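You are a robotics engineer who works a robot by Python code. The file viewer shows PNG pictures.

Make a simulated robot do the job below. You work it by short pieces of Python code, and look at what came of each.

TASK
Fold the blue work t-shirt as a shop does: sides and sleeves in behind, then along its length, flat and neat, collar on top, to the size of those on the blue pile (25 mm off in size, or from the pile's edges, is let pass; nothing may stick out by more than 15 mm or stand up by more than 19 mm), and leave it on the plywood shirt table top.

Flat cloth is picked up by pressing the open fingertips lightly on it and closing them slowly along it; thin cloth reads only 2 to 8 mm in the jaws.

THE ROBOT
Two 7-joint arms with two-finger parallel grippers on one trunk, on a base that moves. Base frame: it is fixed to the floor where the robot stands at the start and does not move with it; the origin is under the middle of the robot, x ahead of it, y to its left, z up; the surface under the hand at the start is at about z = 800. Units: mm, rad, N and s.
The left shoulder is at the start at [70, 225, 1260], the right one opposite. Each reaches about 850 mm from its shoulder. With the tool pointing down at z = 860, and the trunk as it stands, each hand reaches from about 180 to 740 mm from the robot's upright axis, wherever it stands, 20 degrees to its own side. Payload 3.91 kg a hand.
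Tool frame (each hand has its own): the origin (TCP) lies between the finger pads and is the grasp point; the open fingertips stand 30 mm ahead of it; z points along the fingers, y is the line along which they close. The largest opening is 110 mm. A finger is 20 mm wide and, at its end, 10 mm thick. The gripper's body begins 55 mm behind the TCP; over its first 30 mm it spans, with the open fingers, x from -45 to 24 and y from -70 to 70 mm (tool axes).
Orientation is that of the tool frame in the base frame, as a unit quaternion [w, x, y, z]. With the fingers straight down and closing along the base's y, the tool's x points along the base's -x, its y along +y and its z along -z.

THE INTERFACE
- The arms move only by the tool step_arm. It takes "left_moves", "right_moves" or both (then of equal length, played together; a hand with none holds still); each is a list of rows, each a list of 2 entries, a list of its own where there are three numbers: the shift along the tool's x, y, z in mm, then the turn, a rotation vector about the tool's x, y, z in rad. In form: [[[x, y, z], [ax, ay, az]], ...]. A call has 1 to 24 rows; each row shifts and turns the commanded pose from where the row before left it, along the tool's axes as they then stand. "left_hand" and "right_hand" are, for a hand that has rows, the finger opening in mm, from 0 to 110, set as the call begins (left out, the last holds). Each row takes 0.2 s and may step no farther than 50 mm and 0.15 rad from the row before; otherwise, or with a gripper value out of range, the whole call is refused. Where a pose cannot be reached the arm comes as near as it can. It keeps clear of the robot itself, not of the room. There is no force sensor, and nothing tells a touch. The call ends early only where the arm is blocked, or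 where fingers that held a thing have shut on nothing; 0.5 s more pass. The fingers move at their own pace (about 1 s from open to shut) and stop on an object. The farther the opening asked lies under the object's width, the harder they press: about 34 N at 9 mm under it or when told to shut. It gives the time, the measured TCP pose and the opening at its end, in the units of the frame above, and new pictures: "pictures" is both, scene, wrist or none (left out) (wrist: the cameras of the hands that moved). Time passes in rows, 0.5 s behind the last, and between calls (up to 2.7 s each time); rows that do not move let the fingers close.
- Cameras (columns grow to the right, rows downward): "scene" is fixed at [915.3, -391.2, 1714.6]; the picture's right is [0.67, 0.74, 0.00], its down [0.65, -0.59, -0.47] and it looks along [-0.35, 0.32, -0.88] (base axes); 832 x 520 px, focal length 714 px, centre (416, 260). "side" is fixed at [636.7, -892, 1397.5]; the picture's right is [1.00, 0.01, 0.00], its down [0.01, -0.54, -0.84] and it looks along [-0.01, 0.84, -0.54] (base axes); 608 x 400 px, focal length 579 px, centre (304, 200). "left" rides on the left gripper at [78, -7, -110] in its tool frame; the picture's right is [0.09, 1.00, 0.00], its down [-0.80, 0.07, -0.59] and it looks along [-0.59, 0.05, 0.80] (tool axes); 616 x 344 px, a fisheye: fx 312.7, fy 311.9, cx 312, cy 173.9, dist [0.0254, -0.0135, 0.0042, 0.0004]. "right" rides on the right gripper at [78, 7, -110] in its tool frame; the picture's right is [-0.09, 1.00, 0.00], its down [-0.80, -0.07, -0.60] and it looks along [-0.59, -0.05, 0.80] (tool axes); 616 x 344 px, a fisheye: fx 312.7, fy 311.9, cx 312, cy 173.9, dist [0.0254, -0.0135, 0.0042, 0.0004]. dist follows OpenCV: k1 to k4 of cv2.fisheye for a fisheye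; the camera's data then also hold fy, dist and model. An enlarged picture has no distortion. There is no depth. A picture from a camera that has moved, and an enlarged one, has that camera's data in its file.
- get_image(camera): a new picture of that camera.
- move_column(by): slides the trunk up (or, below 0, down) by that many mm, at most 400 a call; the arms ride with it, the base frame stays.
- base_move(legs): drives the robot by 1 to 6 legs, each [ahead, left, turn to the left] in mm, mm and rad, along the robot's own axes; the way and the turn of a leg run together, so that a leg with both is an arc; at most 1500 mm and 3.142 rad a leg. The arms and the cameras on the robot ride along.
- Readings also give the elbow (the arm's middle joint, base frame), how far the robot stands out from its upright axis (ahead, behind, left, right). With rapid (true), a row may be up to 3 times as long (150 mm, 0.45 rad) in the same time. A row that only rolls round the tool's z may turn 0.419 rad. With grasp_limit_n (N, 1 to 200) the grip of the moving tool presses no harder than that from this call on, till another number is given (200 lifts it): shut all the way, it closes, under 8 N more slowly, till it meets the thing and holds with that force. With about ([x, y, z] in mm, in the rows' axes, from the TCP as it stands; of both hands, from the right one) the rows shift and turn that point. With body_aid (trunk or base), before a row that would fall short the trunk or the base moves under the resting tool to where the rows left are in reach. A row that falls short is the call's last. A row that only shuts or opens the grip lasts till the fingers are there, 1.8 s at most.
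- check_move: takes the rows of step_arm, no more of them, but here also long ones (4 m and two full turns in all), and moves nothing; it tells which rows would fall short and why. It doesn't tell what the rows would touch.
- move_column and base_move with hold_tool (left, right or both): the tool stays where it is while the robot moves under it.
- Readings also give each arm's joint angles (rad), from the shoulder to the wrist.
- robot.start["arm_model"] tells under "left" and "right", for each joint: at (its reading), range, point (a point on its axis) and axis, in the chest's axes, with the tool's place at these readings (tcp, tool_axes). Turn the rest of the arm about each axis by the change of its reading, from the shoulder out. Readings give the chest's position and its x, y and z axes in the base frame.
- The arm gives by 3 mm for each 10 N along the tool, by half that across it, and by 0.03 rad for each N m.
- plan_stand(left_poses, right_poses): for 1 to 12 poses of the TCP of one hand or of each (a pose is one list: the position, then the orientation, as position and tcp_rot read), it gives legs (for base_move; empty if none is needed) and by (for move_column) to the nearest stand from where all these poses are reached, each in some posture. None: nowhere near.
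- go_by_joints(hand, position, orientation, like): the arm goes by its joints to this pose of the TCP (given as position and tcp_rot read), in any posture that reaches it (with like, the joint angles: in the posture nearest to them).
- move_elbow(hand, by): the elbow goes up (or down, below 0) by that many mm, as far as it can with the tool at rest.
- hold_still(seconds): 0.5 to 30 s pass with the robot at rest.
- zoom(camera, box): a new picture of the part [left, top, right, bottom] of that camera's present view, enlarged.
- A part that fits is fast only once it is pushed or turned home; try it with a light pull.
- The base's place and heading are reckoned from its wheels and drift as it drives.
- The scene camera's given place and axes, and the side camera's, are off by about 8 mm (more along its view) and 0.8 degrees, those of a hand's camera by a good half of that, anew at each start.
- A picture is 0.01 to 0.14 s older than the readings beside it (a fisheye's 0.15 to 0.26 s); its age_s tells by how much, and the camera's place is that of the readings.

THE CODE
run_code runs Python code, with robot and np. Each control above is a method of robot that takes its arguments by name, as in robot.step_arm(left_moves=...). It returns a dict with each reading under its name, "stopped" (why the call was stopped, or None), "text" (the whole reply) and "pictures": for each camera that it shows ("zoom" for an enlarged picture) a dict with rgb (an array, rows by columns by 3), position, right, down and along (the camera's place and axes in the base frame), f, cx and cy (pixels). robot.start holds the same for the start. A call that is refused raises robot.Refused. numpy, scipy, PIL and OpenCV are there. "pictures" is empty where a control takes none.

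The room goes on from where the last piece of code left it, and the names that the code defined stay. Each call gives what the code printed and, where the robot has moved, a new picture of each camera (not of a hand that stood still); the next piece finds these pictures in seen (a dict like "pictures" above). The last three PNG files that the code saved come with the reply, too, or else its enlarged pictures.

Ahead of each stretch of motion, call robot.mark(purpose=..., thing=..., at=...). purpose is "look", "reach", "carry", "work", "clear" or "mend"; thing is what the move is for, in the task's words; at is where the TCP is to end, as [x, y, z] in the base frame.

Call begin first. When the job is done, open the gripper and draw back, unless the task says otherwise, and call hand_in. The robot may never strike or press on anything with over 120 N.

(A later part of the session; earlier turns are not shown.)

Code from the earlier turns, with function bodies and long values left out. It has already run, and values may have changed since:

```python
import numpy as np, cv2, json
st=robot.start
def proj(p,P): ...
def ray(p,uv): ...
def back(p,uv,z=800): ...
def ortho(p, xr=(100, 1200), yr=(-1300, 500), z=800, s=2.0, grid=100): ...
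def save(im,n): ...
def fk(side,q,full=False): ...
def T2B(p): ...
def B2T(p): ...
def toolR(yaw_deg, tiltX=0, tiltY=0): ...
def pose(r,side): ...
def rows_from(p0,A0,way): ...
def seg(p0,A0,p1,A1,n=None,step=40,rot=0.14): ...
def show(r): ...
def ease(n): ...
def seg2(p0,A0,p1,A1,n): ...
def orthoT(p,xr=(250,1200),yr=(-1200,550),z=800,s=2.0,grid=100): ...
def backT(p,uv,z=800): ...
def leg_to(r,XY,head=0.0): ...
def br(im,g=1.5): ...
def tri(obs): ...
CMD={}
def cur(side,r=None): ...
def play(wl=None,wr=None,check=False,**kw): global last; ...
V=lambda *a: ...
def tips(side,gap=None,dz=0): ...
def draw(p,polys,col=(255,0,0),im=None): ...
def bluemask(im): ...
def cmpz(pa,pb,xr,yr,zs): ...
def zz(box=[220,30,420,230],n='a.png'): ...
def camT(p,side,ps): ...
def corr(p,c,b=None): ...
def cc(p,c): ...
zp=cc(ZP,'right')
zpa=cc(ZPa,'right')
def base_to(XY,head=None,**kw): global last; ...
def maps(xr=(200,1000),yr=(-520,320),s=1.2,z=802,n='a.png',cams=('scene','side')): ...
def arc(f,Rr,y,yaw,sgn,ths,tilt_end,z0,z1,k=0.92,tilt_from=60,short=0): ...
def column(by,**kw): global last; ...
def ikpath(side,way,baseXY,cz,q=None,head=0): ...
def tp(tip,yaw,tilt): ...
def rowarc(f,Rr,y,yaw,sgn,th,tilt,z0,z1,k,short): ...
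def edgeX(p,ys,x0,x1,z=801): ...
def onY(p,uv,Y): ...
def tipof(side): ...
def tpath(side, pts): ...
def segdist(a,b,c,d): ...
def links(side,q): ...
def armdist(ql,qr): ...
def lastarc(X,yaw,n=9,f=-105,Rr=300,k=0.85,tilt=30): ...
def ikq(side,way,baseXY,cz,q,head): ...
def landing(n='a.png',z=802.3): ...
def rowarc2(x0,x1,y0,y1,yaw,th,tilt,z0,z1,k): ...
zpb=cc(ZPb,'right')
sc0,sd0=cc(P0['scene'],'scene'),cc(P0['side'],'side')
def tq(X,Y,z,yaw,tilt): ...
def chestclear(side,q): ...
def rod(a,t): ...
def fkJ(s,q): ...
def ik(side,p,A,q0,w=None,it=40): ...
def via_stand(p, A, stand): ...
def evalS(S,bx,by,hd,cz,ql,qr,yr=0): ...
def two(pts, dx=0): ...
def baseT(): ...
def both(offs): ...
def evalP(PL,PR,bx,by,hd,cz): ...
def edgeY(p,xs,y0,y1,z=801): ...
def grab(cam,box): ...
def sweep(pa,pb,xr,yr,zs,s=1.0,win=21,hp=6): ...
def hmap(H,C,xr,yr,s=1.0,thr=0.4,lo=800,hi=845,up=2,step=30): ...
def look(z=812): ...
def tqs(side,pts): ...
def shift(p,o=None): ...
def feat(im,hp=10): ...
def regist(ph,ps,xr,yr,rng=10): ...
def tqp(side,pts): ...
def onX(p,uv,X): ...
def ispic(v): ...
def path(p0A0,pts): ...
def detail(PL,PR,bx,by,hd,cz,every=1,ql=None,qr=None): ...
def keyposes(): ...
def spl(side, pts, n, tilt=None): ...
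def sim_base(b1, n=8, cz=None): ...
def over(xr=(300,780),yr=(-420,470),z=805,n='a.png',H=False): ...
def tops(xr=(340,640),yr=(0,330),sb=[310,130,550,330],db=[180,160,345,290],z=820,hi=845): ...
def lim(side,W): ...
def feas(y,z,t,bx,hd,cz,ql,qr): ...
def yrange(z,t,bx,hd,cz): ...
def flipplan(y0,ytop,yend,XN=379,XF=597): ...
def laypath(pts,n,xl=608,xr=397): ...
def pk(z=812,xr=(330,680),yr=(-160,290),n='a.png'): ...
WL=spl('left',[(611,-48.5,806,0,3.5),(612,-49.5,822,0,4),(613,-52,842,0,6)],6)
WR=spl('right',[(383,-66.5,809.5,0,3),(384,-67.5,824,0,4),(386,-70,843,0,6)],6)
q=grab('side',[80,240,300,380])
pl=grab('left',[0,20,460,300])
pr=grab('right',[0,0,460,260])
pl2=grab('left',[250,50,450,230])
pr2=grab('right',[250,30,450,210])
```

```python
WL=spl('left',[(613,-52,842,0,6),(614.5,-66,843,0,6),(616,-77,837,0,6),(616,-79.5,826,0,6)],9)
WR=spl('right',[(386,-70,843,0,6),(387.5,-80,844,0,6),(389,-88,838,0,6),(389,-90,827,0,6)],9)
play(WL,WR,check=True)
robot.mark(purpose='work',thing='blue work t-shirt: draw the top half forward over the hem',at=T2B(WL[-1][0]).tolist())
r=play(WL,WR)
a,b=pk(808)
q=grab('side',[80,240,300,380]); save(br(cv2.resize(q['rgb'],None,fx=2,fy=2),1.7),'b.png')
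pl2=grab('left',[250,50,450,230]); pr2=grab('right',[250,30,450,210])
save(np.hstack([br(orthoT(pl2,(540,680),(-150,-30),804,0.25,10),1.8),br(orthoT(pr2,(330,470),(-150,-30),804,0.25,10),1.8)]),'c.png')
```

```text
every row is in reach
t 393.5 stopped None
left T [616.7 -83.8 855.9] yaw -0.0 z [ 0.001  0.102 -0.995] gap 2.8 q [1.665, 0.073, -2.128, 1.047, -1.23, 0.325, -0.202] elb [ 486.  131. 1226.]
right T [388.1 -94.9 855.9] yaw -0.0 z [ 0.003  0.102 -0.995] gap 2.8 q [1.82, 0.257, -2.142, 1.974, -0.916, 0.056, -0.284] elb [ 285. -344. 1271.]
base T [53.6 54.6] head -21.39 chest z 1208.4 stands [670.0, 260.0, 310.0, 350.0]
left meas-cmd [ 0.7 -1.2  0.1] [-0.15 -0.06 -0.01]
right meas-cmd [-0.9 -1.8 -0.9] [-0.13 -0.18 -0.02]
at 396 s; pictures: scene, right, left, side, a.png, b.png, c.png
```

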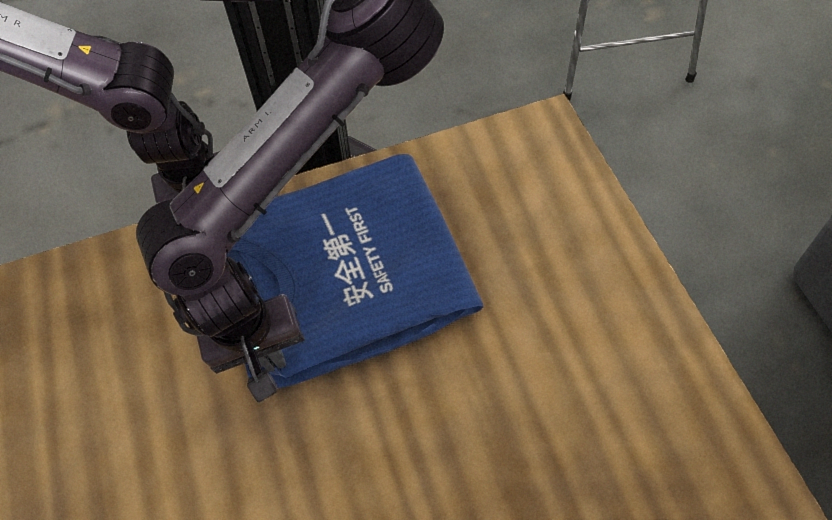

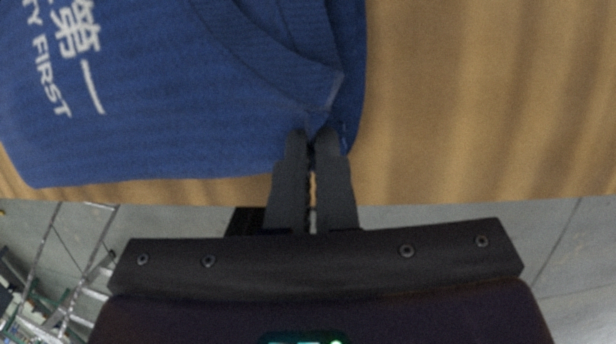

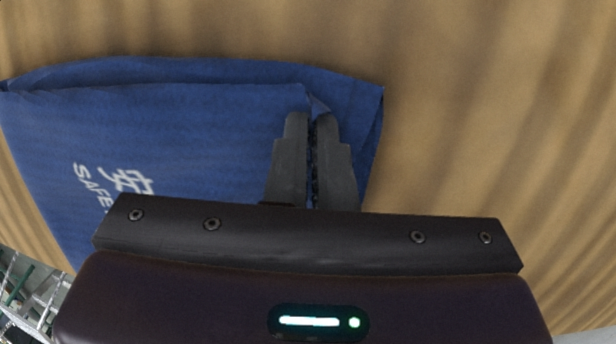

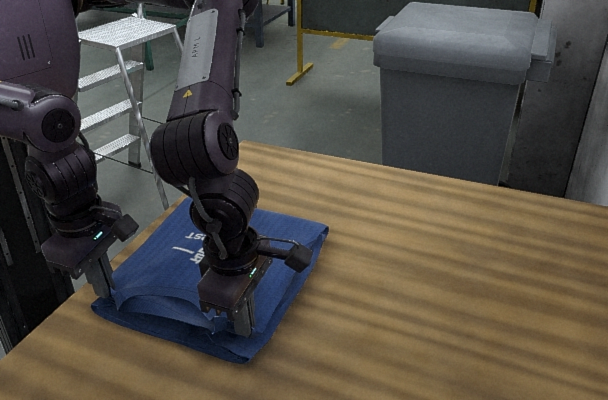

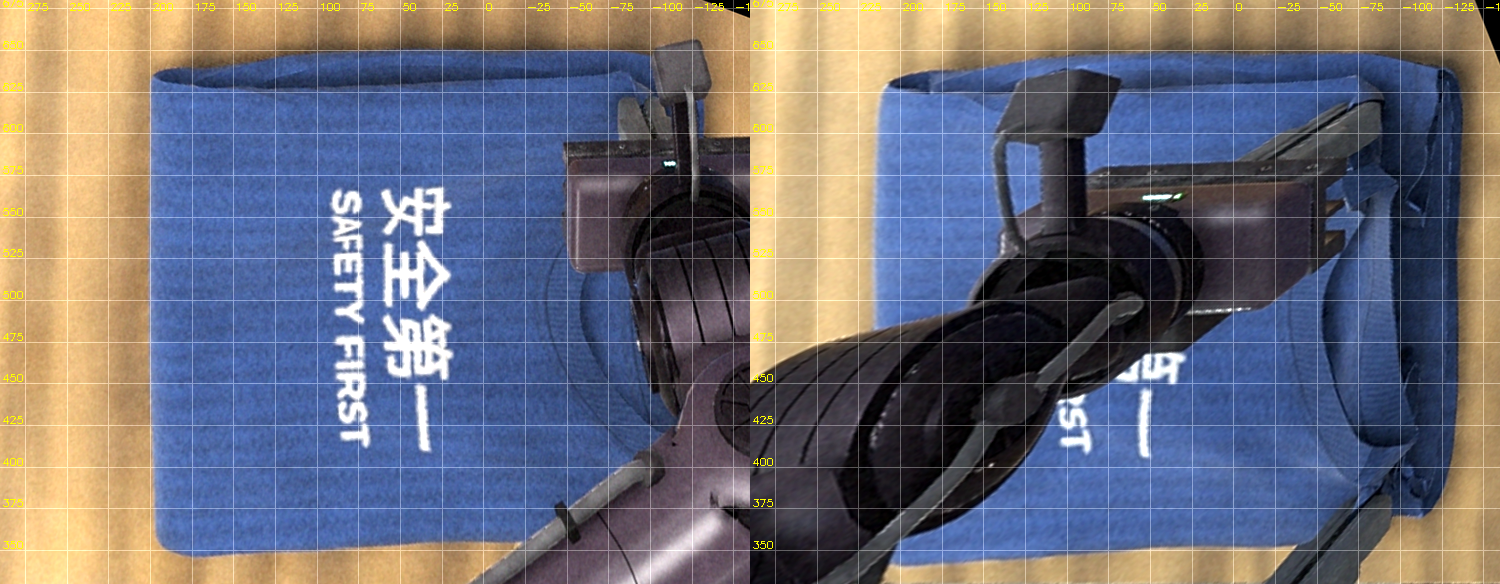

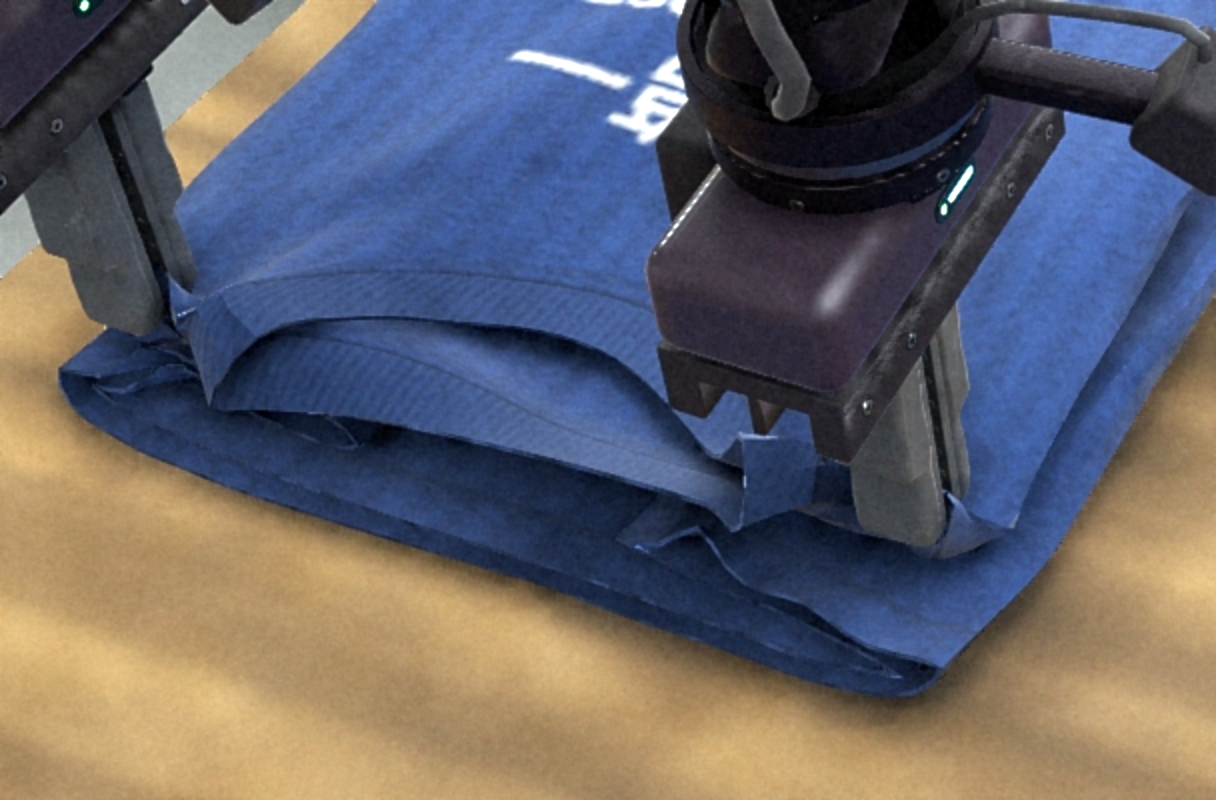

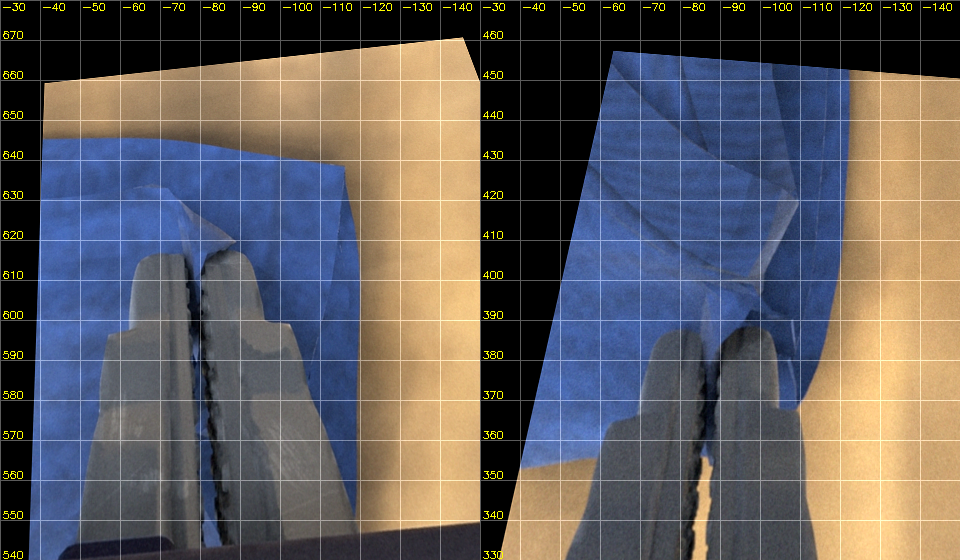

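```python
WL=spl('left',[(616,-79.5,826,0,6),(616.5,-88,828,0,6),(617,-93.5,826,0,6)],5)
WR=spl('right',[(389,-90,827,0,6),(389.5,-97,829,0,6),(390,-102,827,0,6)],5)
play(WL,WR,check=True)
robot.mark(purpose='work',thing='blue work t-shirt: draw the top half forward over the hem',at=T2B(WL[-1][0]).tolist())
r=play(WL,WR)
WL=[CMD['left']]+spl('left',[(617,-93.5,826,0,6),(617,-93,845,0,5),(615,-88,866,0,3)],6)
WR=[CMD['right']]+spl('right',[(390,-102,827,0,6),(390,-101.5,846,0,5),(392,-96,866,0,3)],6)
robot.mark(purpose='clear',thing='blue work t-shirt: let go of the shoulders',at=T2B(WL[-1][0]).tolist())
r=play(WL,WR,left_hand=26,right_hand=26)
a,b=pk(808)
q=grab('side',[80,240,300,380]); save(br(cv2.resize(q['rgb'],None,fx=2,fy=2),1.7),'b.png')
pl2=grab('left',[220,50,450,230]); pr2=grab('right',[220,30,450,210])
save(np.hstack([br(orthoT(pl2,(530,680),(-160,-30),812,0.25,10),1.8),br(orthoT(pr2,(330,480),(-160,-30),812,0.25,10),1.8)]),'c.png')
```

```text
every row is in reach
t 400.1 stopped None
left T [617.5 -98.6 855.6] yaw -0.1 z [ 0.001  0.104 -0.995] gap 2.8 q [1.649, 0.014, -2.136, 0.967, -1.237, 0.353, -0.218] elb [ 479.  114. 1222.]
right T [ 388.9 -106.8  855.9] yaw -0.0 z [ 0.003  0.102 -0.995] gap 2.8 q [1.827, 0.288, -2.155, 1.979, -0.913, 0.059, -0.314] elb [ 279. -352. 1272.]
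base T [53.7 54.7] head -21.39 chest z 1208.5 stands [680.0, 260.0, 290.0, 360.0]
left meas-cmd [ 0.5 -1.9 -0.2] [-0.04 -0.04 -0.12]
right meas-cmd [-1.1 -1.6 -0.9] [-0.13 -0.18 -0.02]
t 402.5 stopped None
left T [615.9 -90.7 895.6] yaw -0.1 z [ 0.002  0.055 -0.998] gap 25.6 q [1.733, 0.124, -2.066, 1.124, -1.26, 0.332, -0.19] elb [ 489.  145. 1248.]
right T [391.4 -99.3 895.5] yaw -0.1 z [-0.001  0.059 -0.998] gap 25.8 q [1.906, 0.26, -2.079, 2.005, -1.005, 0.138, -0.246] elb [ 278. -342. 1296.]
base T [53.6 54.7] head -21.39 chest z 1208.5 stands [670.0, 260.0, 320.0, 360.0]
left meas-cmd [ 0.9 -1.1 -0.4] [ 0.17 -0.1  -0.1 ]
right meas-cmd [-0.6 -1.7 -0.5] [ 0.37  0.06 -0.1 ]
at 403 s; pictures: scene, right, left, side, a.png, b.png, c.png
```

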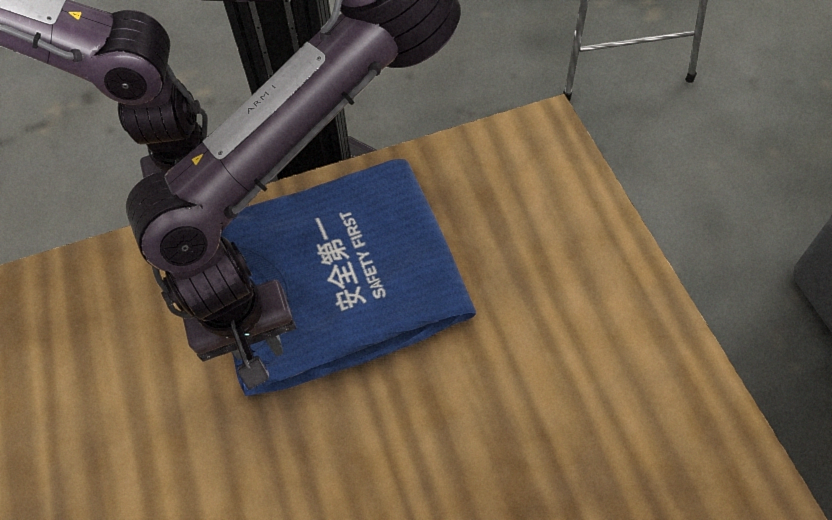

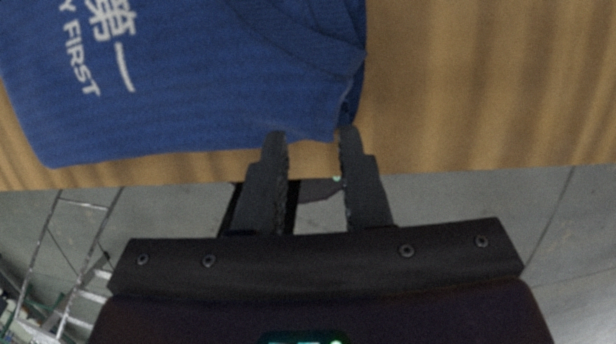

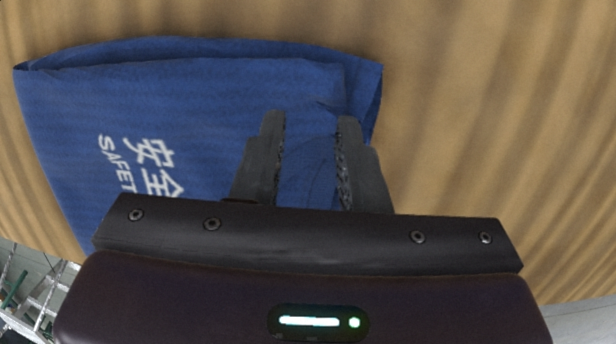

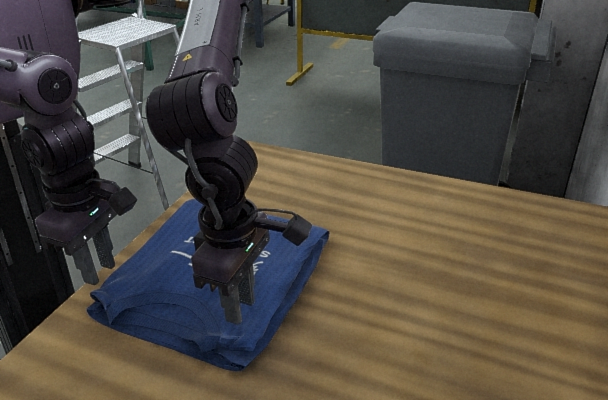

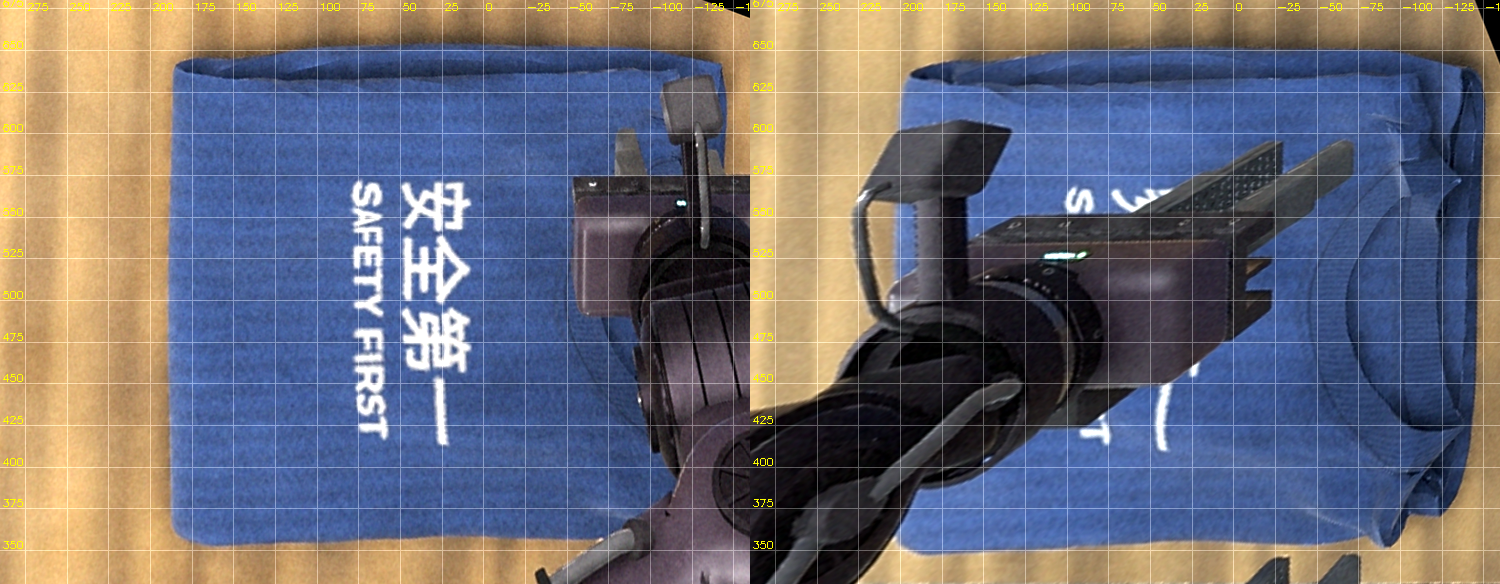

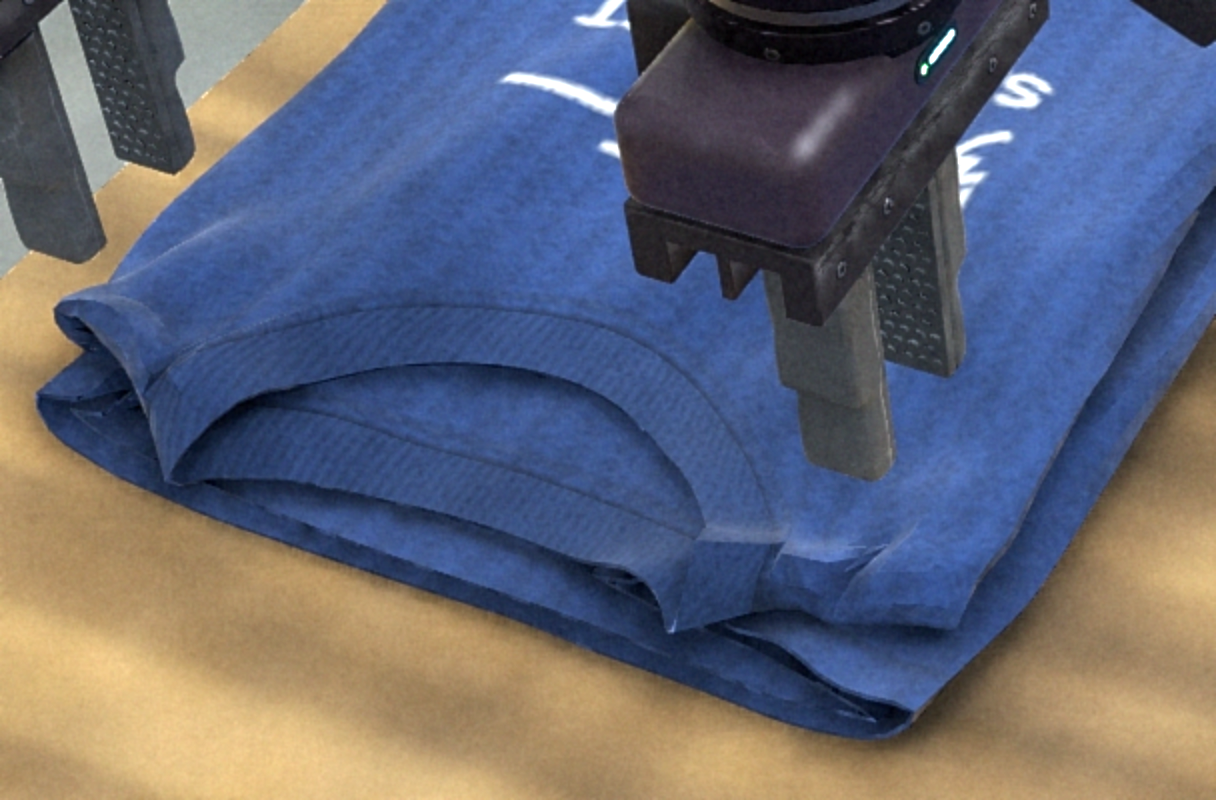

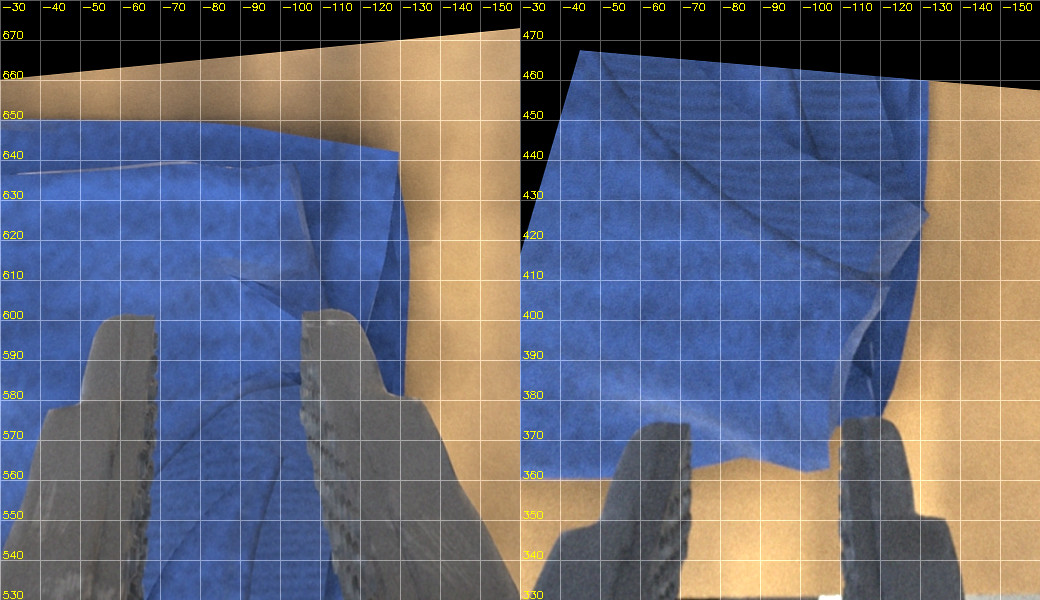

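```python
import os,glob
g=globals()
for k,v in list(g.items()):
    if isinstance(v,dict) and 'rgb' in v:
        print(k,v['rgb'].shape,B2T(np.array(v['position'])).round(0),B2T(np.array(v['along'])).round(2),round(v['f']))
    elif isinstance(v,dict) and 'pictures' in v:
        print('R',k,list(v['pictures'].keys()),v.get('time'))
print(os.getcwd(),sorted(glob.glob('*')))
```

```text
R st ['scene', 'right', 'left', 'side'] 0.0
p (616, 616, 3) [475. -89. 991.] [-0.58  0.17 -0.8 ] 718
z1 (400, 608, 3) [ 918. -599. 1397.] [-0.32  0.78 -0.54] 2895
z2 (400, 608, 3) [ 918. -599. 1397.] [-0.32  0.78 -0.54] 2895
R z3 ['zoom'] None
Z1 (520, 832, 3) [ 995.  -31. 1715.] [-0.44  0.17 -0.88] 2185
s (520, 832, 3) [ 994.  -32. 1711.] [-0.45  0.16 -0.88] 1198
q (400, 608, 3) [ 912. -598. 1392.] [-0.32  0.79 -0.53] 1600
R r [] 402.5
R last [] 402.5
PL1 (344, 616, 3) [ 114.  404. 1039.] [ 0.27 -0.53 -0.8 ] 313
PR2 (344, 616, 3) [ 442. -533. 1177.] [ 0.59 -0.04 -0.81] 313
PL2 (344, 616, 3) [ 375.  158. 1040.] [ 0.06 -0.59 -0.81] 313
ZP (616, 616, 3) [ 442. -533. 1177.] [ 0.59 -0.04 -0.81] 502
ZPa (616, 616, 3) [ 442. -533. 1177.] [ 0.59 -0.04 -0.81] 1594
ZPb (616, 616, 3) [ 442. -533. 1177.] [ 0.59 -0.04 -0.81] 723
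ZR0 (616, 616, 3) [ 526.  116. 1015.] [-0.59  0.05 -0.81] 588
ZL (616, 616, 3) [729. 262. 964.] [-0.58 -0.05 -0.81] 359
ZR (616, 616, 3) [533. 252. 963.] [-0.58  0.05 -0.81] 339
PL3 (344, 616, 3) [372. 156. 972.] [ 0.05 -0.59 -0.81] 313
PR3 (344, 616, 3) [ 504. -514.  974.] [ 0.05  0.59 -0.8 ] 313
ZL3 (616, 616, 3) [372. 156. 972.] [ 0.05 -0.59 -0.81] 867
ZR3 (616, 616, 3) [ 504. -514.  974.] [ 0.05  0.59 -0.8 ] 867
a (520, 832, 3) [ 994.  -32. 1711.] [-0.45  0.16 -0.88] 1198
b (400, 608, 3) [ 912. -598. 1392.] [-0.32  0.79 -0.53] 1007
PL4 (344, 616, 3) [371. 155. 943.] [ 0.06 -0.59 -0.81] 313
PR4 (344, 616, 3) [ 497. -514.  943.] [ 0.06  0.59 -0.81] 313
ZL4 (616, 616, 3) [371. 155. 943.] [ 0.06 -0.59 -0.81] 867
ZR4 (616, 616, 3) [ 497. -514.  943.] [ 0.06  0.59 -0.81] 867
sc (520, 832, 3) [ 995.  -31. 1715.] [-0.44  0.17 -0.88] 714
sd (400, 608, 3) [ 918. -599. 1397.] [-0.32  0.78 -0.54] 579
R c [] None
zp (616, 616, 3) [ 434. -534. 1180.] [ 0.58 -0.04 -0.81] 502
zpa (616, 616, 3) [ 434. -534. 1180.] [ 0.58 -0.04 -0.81] 1594
pl (616, 616, 3) [690. -61. 985.] [-0.58  0.03 -0.81] 270
psc (520, 832, 3) [ 994.  -32. 1711.] [-0.45  0.16 -0.88] 714
za (616, 616, 3) [ 630. -181.  958.] [ 0.05 -0.58 -0.81] 436
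zb (616, 616, 3) [ 459. -431. 1008.] [-0.06 -0.58 -0.81] 291
zc (400, 608, 3) [ 912. -598. 1392.] [-0.32  0.79 -0.53] 965
zd (400, 608, 3) [ 912. -598. 1392.] [-0.32  0.79 -0.53] 1174
zb_ (616, 616, 3) [ 575. -524.  992.] [-0.12  0.58 -0.81] 800
za_ (616, 616, 3) [669. 152. 993.] [-0.09 -0.58 -0.81] 713
zc_ (400, 608, 3) [ 912. -598. 1392.] [-0.32  0.79 -0.53] 2106
zd_ (520, 832, 3) [ 994.  -32. 1711.] [-0.45  0.16 -0.88] 1486
ps (520, 832, 3) [ 994.  -32. 1711.] [-0.45  0.16 -0.88] 714
pd (400, 608, 3) [ 912. -598. 1392.] [-0.32  0.79 -0.53] 579
pr (616, 616, 3) [470. -93. 984.] [-0.58  0.14 -0.8 ] 227
zr (616, 616, 3) [ 479.  -89. 1033.] [-0.58  0.06 -0.81] 835
zs (520, 832, 3) [ 994.  -32. 1711.] [-0.45  0.16 -0.88] 1615
zl (616, 616, 3) [ 685.  -74. 1034.] [-0.58 -0.05 -0.81] 811
zb2 (616, 616, 3) [ 541. -516.  992.] [ 0.05  0.58 -0.81] 711
zpb (616, 616, 3) [ 434. -534. 1180.] [ 0.58 -0.04 -0.81] 723
sc0 (520, 832, 3) [ 994.  -32. 1711.] [-0.45  0.16 -0.88] 714
sd0 (400, 608, 3) [ 912. -598. 1392.] [-0.32  0.79 -0.53] 579
ZA (616, 616, 3) [ 744. -473. 1011.] [-0.58 -0.05 -0.81] 509
ZB (616, 616, 3) [ 515. -491. 1011.] [-0.58  0.05 -0.81] 509
zc2 (520, 832, 3) [ 994.  -32. 1711.] [-0.45  0.16 -0.88] 3096
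zc3 (520, 832, 3) [ 994.  -32. 1711.] [-0.45  0.16 -0.88] 3096
PLn (344, 616, 3) [ 634. -242. 1015.] [ 0.05 -0.58 -0.81] 313
PSn (520, 832, 3) [ 994.  -32. 1711.] [-0.45  0.16 -0.88] 714
PRn (344, 616, 3) [ 459. -432. 1007.] [-0.06 -0.58 -0.81] 313
zl2 (616, 616, 3) [ 634. -242. 1015.] [ 0.05 -0.58 -0.81] 416
zl3 (616, 616, 3) [ 634. -242. 1015.] [ 0.05 -0.58 -0.81] 260
zs2 (520, 832, 3) [ 994.  -32. 1711.] [-0.45  0.16 -0.88] 1281
zl4 (616, 616, 3) [ 634. -242. 1015.] [ 0.05 -0.58 -0.81] 1092
zr2 (616, 616, 3) [ 459. -432. 1007.] [-0.06 -0.58 -0.81] 418
ZRprev (616, 616, 3) [ 459. -432. 1007.] [-0.06 -0.58 -0.81] 754
ZLprev (616, 616, 3) [ 634. -242. 1015.] [ 0.05 -0.58 -0.81] 1092
ZR2prev (616, 616, 3) [ 459. -432. 1007.] [-0.06 -0.58 -0.81] 418
ZS (520, 832, 3) [ 994.  -32. 1711.] [-0.45  0.16 -0.88] 3096
ZD (400, 608, 3) [ 912. -598. 1392.] [-0.32  0.79 -0.53] 2515
ZD2 (400, 608, 3) [ 912. -598. 1392.] [-0.32  0.79 -0.53] 3521
ZD3 (400, 608, 3) [ 912. -598. 1392.] [-0.32  0.79 -0.53] 3521
ZS2 (520, 832, 3) [ 994.  -32. 1711.] [-0.45  0.16 -0.88] 4099
d (400, 608, 3) [ 912. -598. 1392.] [-0.32  0.79 -0.53] 1760
b2 (400, 608, 3) [ 912. -598. 1392.] [-0.32  0.79 -0.53] 2895
Za (520, 832, 3) [ 994.  -32. 1711.] [-0.45  0.16 -0.88] 4127
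Zb (400, 608, 3) [ 912. -598. 1392.] [-0.32  0.79 -0.53] 5791
Zc (616, 616, 3) [ 436.  129. 1048.] [ 0.2   0.55 -0.81] 1427
Zd (520, 832, 3) [ 994.  -32. 1711.] [-0.45  0.16 -0.88] 3910
Ze (400, 608, 3) [ 912. -598. 1392.] [-0.32  0.79 -0.53] 2574
Zf (616, 616, 3) [ 497. -177. 1043.] [-0.58  0.05 -0.81] 474
Zcs (616, 616, 3) [ 487.  236. 1011.] [-0.05  0.59 -0.81] 1086
p2 (616, 616, 3) [ 478.  115. 1012.] [-0.36  0.46 -0.81] 490
ZL0 (616, 616, 3) [ 620.  259. 1009.] [-0.59 -0.05 -0.81] 574
ZL1 (616, 616, 3) [674. 273. 996.] [-0.58 -0.19 -0.79] 773
ZR1 (616, 616, 3) [ 464.  256. 1000.] [-0.58 -0.09 -0.81] 773
ZL2 (616, 616, 3) [669. 274. 947.] [-0.58 -0.2  -0.79] 890
ZR2 (616, 616, 3) [467. 257. 949.] [-0.58 -0.1  -0.81] 754
q1 (400, 608, 3) [ 912. -598. 1392.] [-0.32  0.79 -0.53] 3309
q2 (400, 608, 3) [ 912. -598. 1392.] [-0.32  0.79 -0.53] 4211
s_ (520, 832, 3) [ 994.  -32. 1711.] [-0.45  0.16 -0.88] 3715
pl2 (616, 616, 3) [ 692.  -90. 1009.] [-0.58 -0.01 -0.81] 756
pr2 (616, 616, 3) [ 476. -113. 1008.] [-0.58  0.1  -0.81] 740
/workdir/runs/start0 ['a.png', 'b.png', 'c.png', 'now.json', 'pics', 'printed.txt', 's.png']
at 403 s; pictures: none, as the robot has not moved
```

```python
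save(np.hstack([br(zp['rgb'],1.4),br(zpb['rgb'],1.4),br(zpa['rgb'],1.4)]),'a.png')
save(br(st['pictures']['scene']['rgb'],1.2),'b.png')
save(np.hstack([br(orthoT(zpb,(530,920),(-1090,-630),z,0.6,20),1.6) for z in (805,840)]),'c.png')
```

```text
at 403 s; pictures: a.png, b.png, c.png
```

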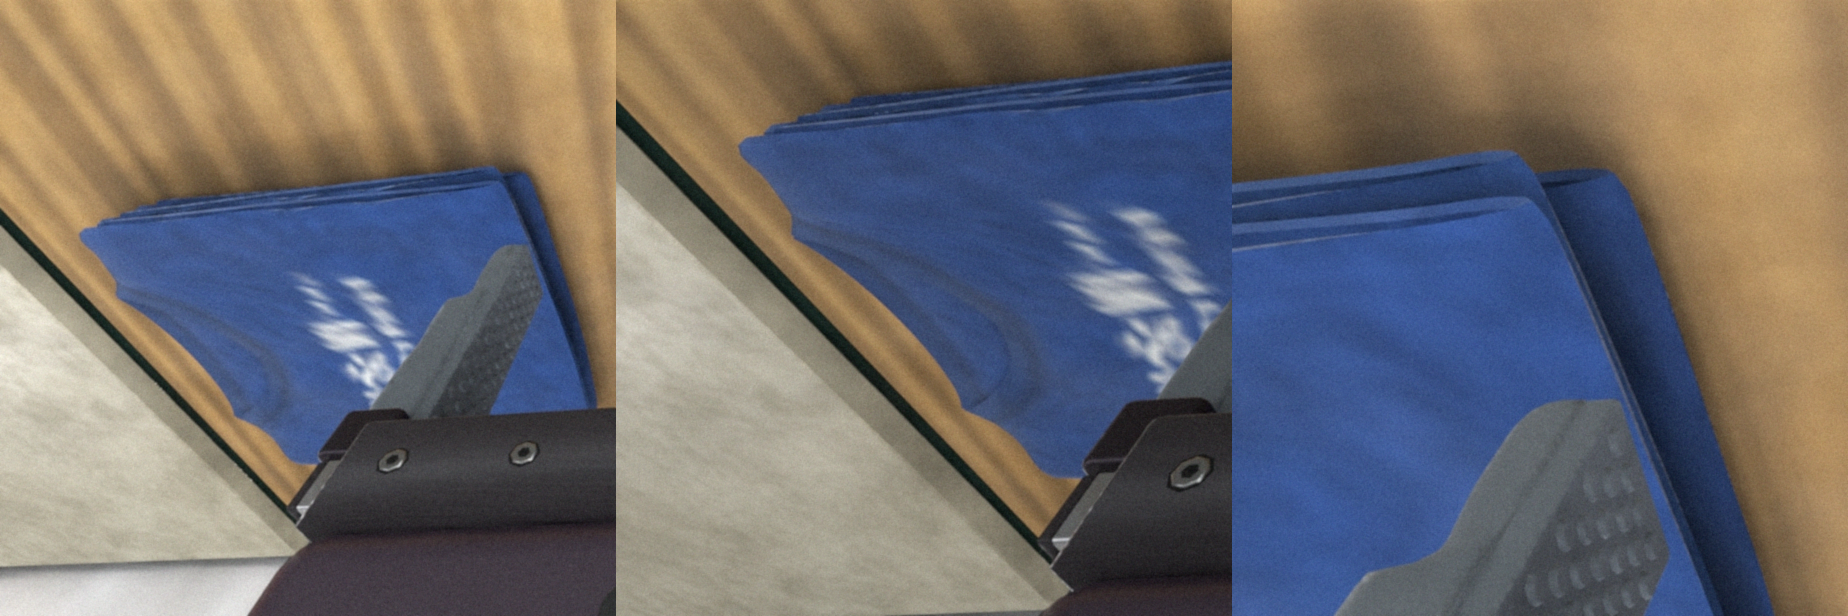

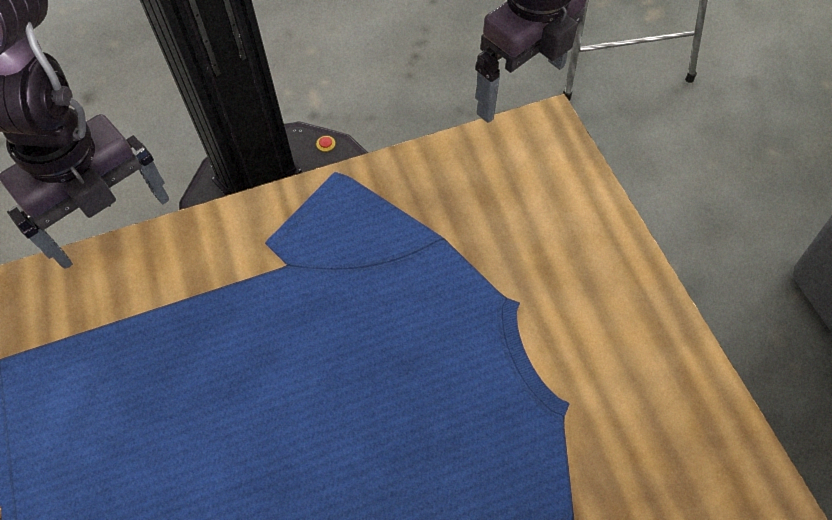

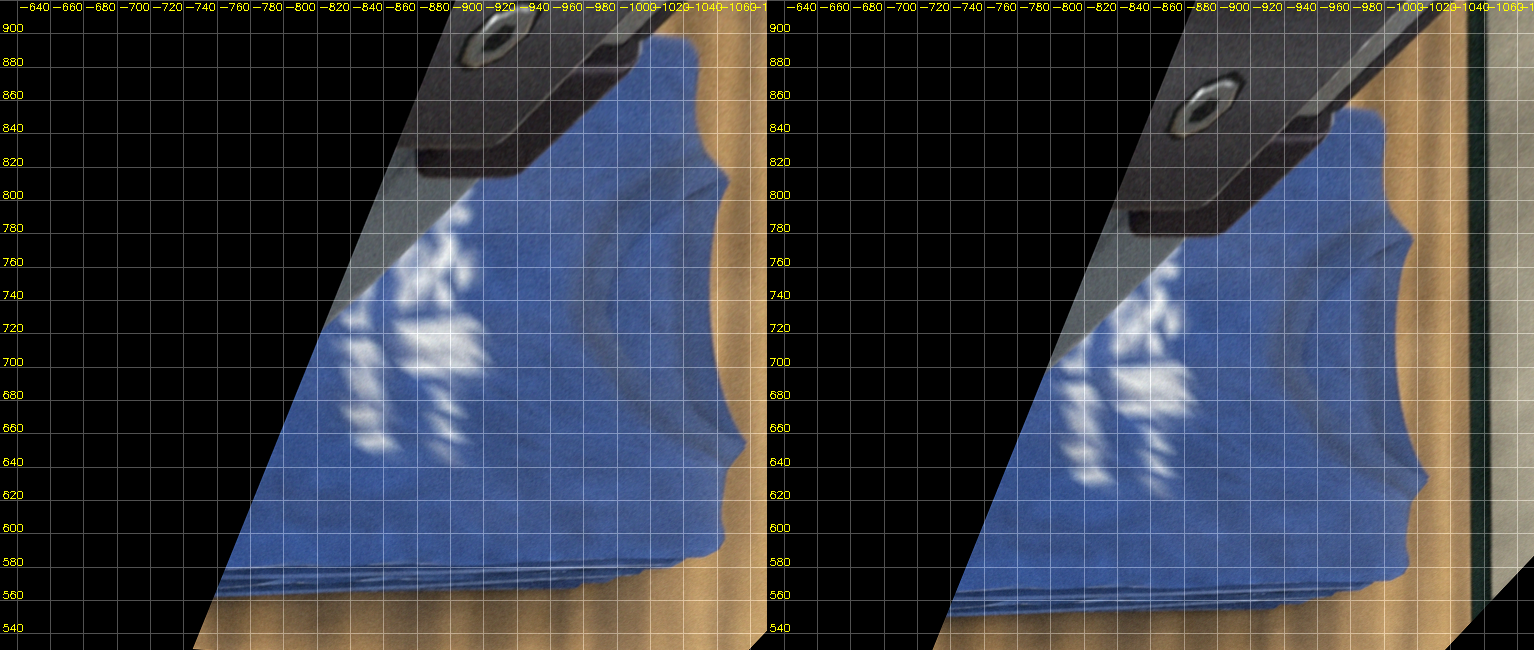

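```python
save(np.hstack([br(orthoT(zp,(530,900),(-1060,-620),835,0.55,20),1.6),br(orthoT(sc0,(560,930),(-80,360),802,0.55,20),1.6)]),'c.png')
save(br(orthoT(sc0,(330,1000),(-520,320),802,0.6,20),1.5),'a.png')
```

```text
at 403 s; pictures: c.png, a.png
```

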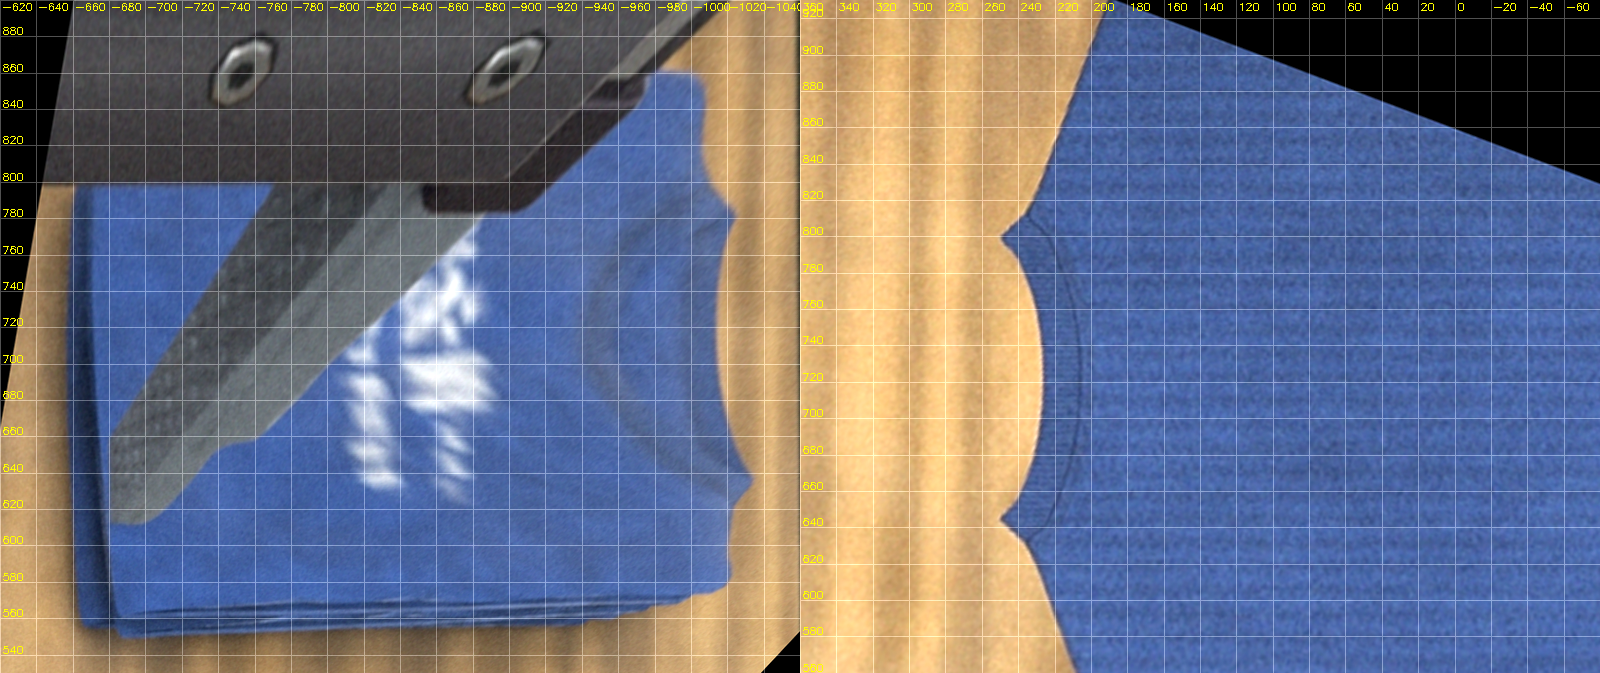

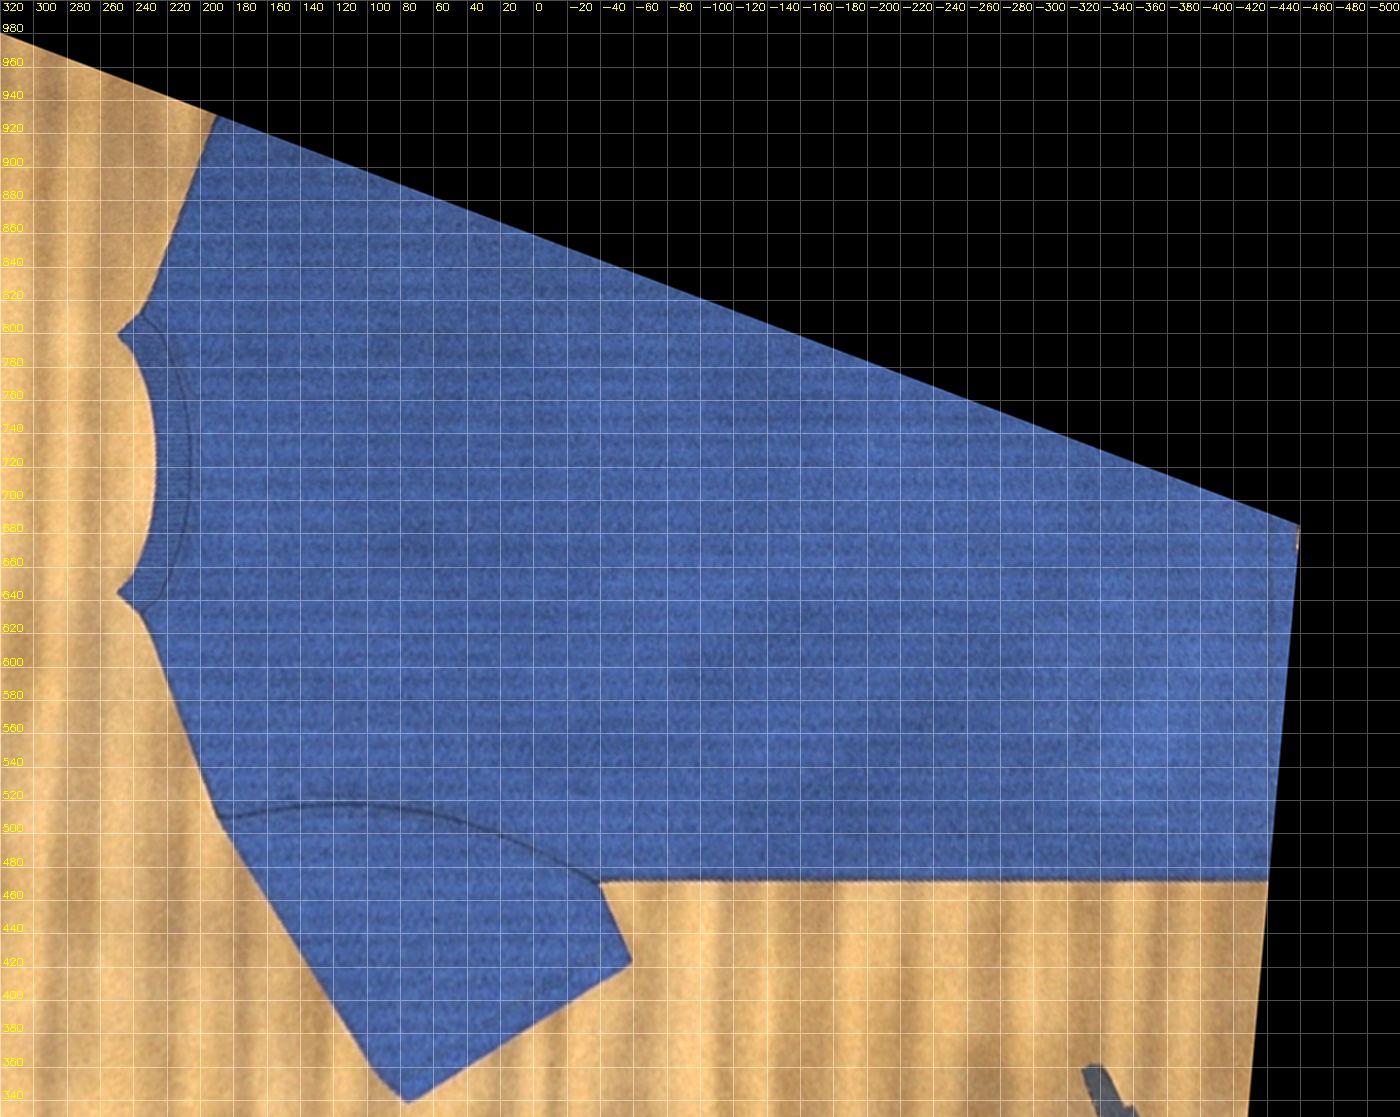

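```python
WL=spl('left',[(615,-88,866,0,3),(618,-95.5,840,0,4.7),(618,-96,820,0,4.7),(618,-96,805.3,0,4.7)],8)
WR=spl('right',[(392,-96,866,0,3),(386,-95.5,840,0,5),(385,-95.5,820,0,5.5),(385,-95.5,806,0,5.5)],8)
play(WL,WR,check=True)
robot.mark(purpose='reach',thing='blue work t-shirt: fingertips on hem and shoulders',at=T2B(WL[-1][0]).tolist())
r=play(WL,WR,left_hand=50,right_hand=44)
a,b=zz([200,50,440,230])
q=grab('side',[70,250,300,390]); save(br(cv2.resize(q['rgb'],None,fx=2,fy=2),1.7),'b.png')
```

```text
every row is in reach
t 404.5 stopped None
left T [ 618.3 -100.1  837. ] yaw -0.1 z [ 0.001  0.08  -0.997] gap 49.6 q [1.6, 0.016, -2.133, 0.935, -1.199, 0.325, -0.229] elb [ 479.  114. 1209.]
right T [384.  -99.3 836.5] yaw -0.1 z [ 0.009  0.095 -0.995] gap 43.8 q [1.773, 0.251, -2.176, 1.953, -0.892, 0.005, -0.309] elb [ 288. -344. 1259.]
base T [53.7 54.6] head -21.39 chest z 1211.1 stands [680.0, 260.0, 290.0, 350.0]
left meas-cmd [ 0.3 -1.6  1.8] [-0.14 -0.07 -0.1 ]
right meas-cmd [-1.  -0.9  0.6] [-0.04 -0.48 -0.15]
at 404 s; pictures: scene, right, left, side, a.png, b.png
```

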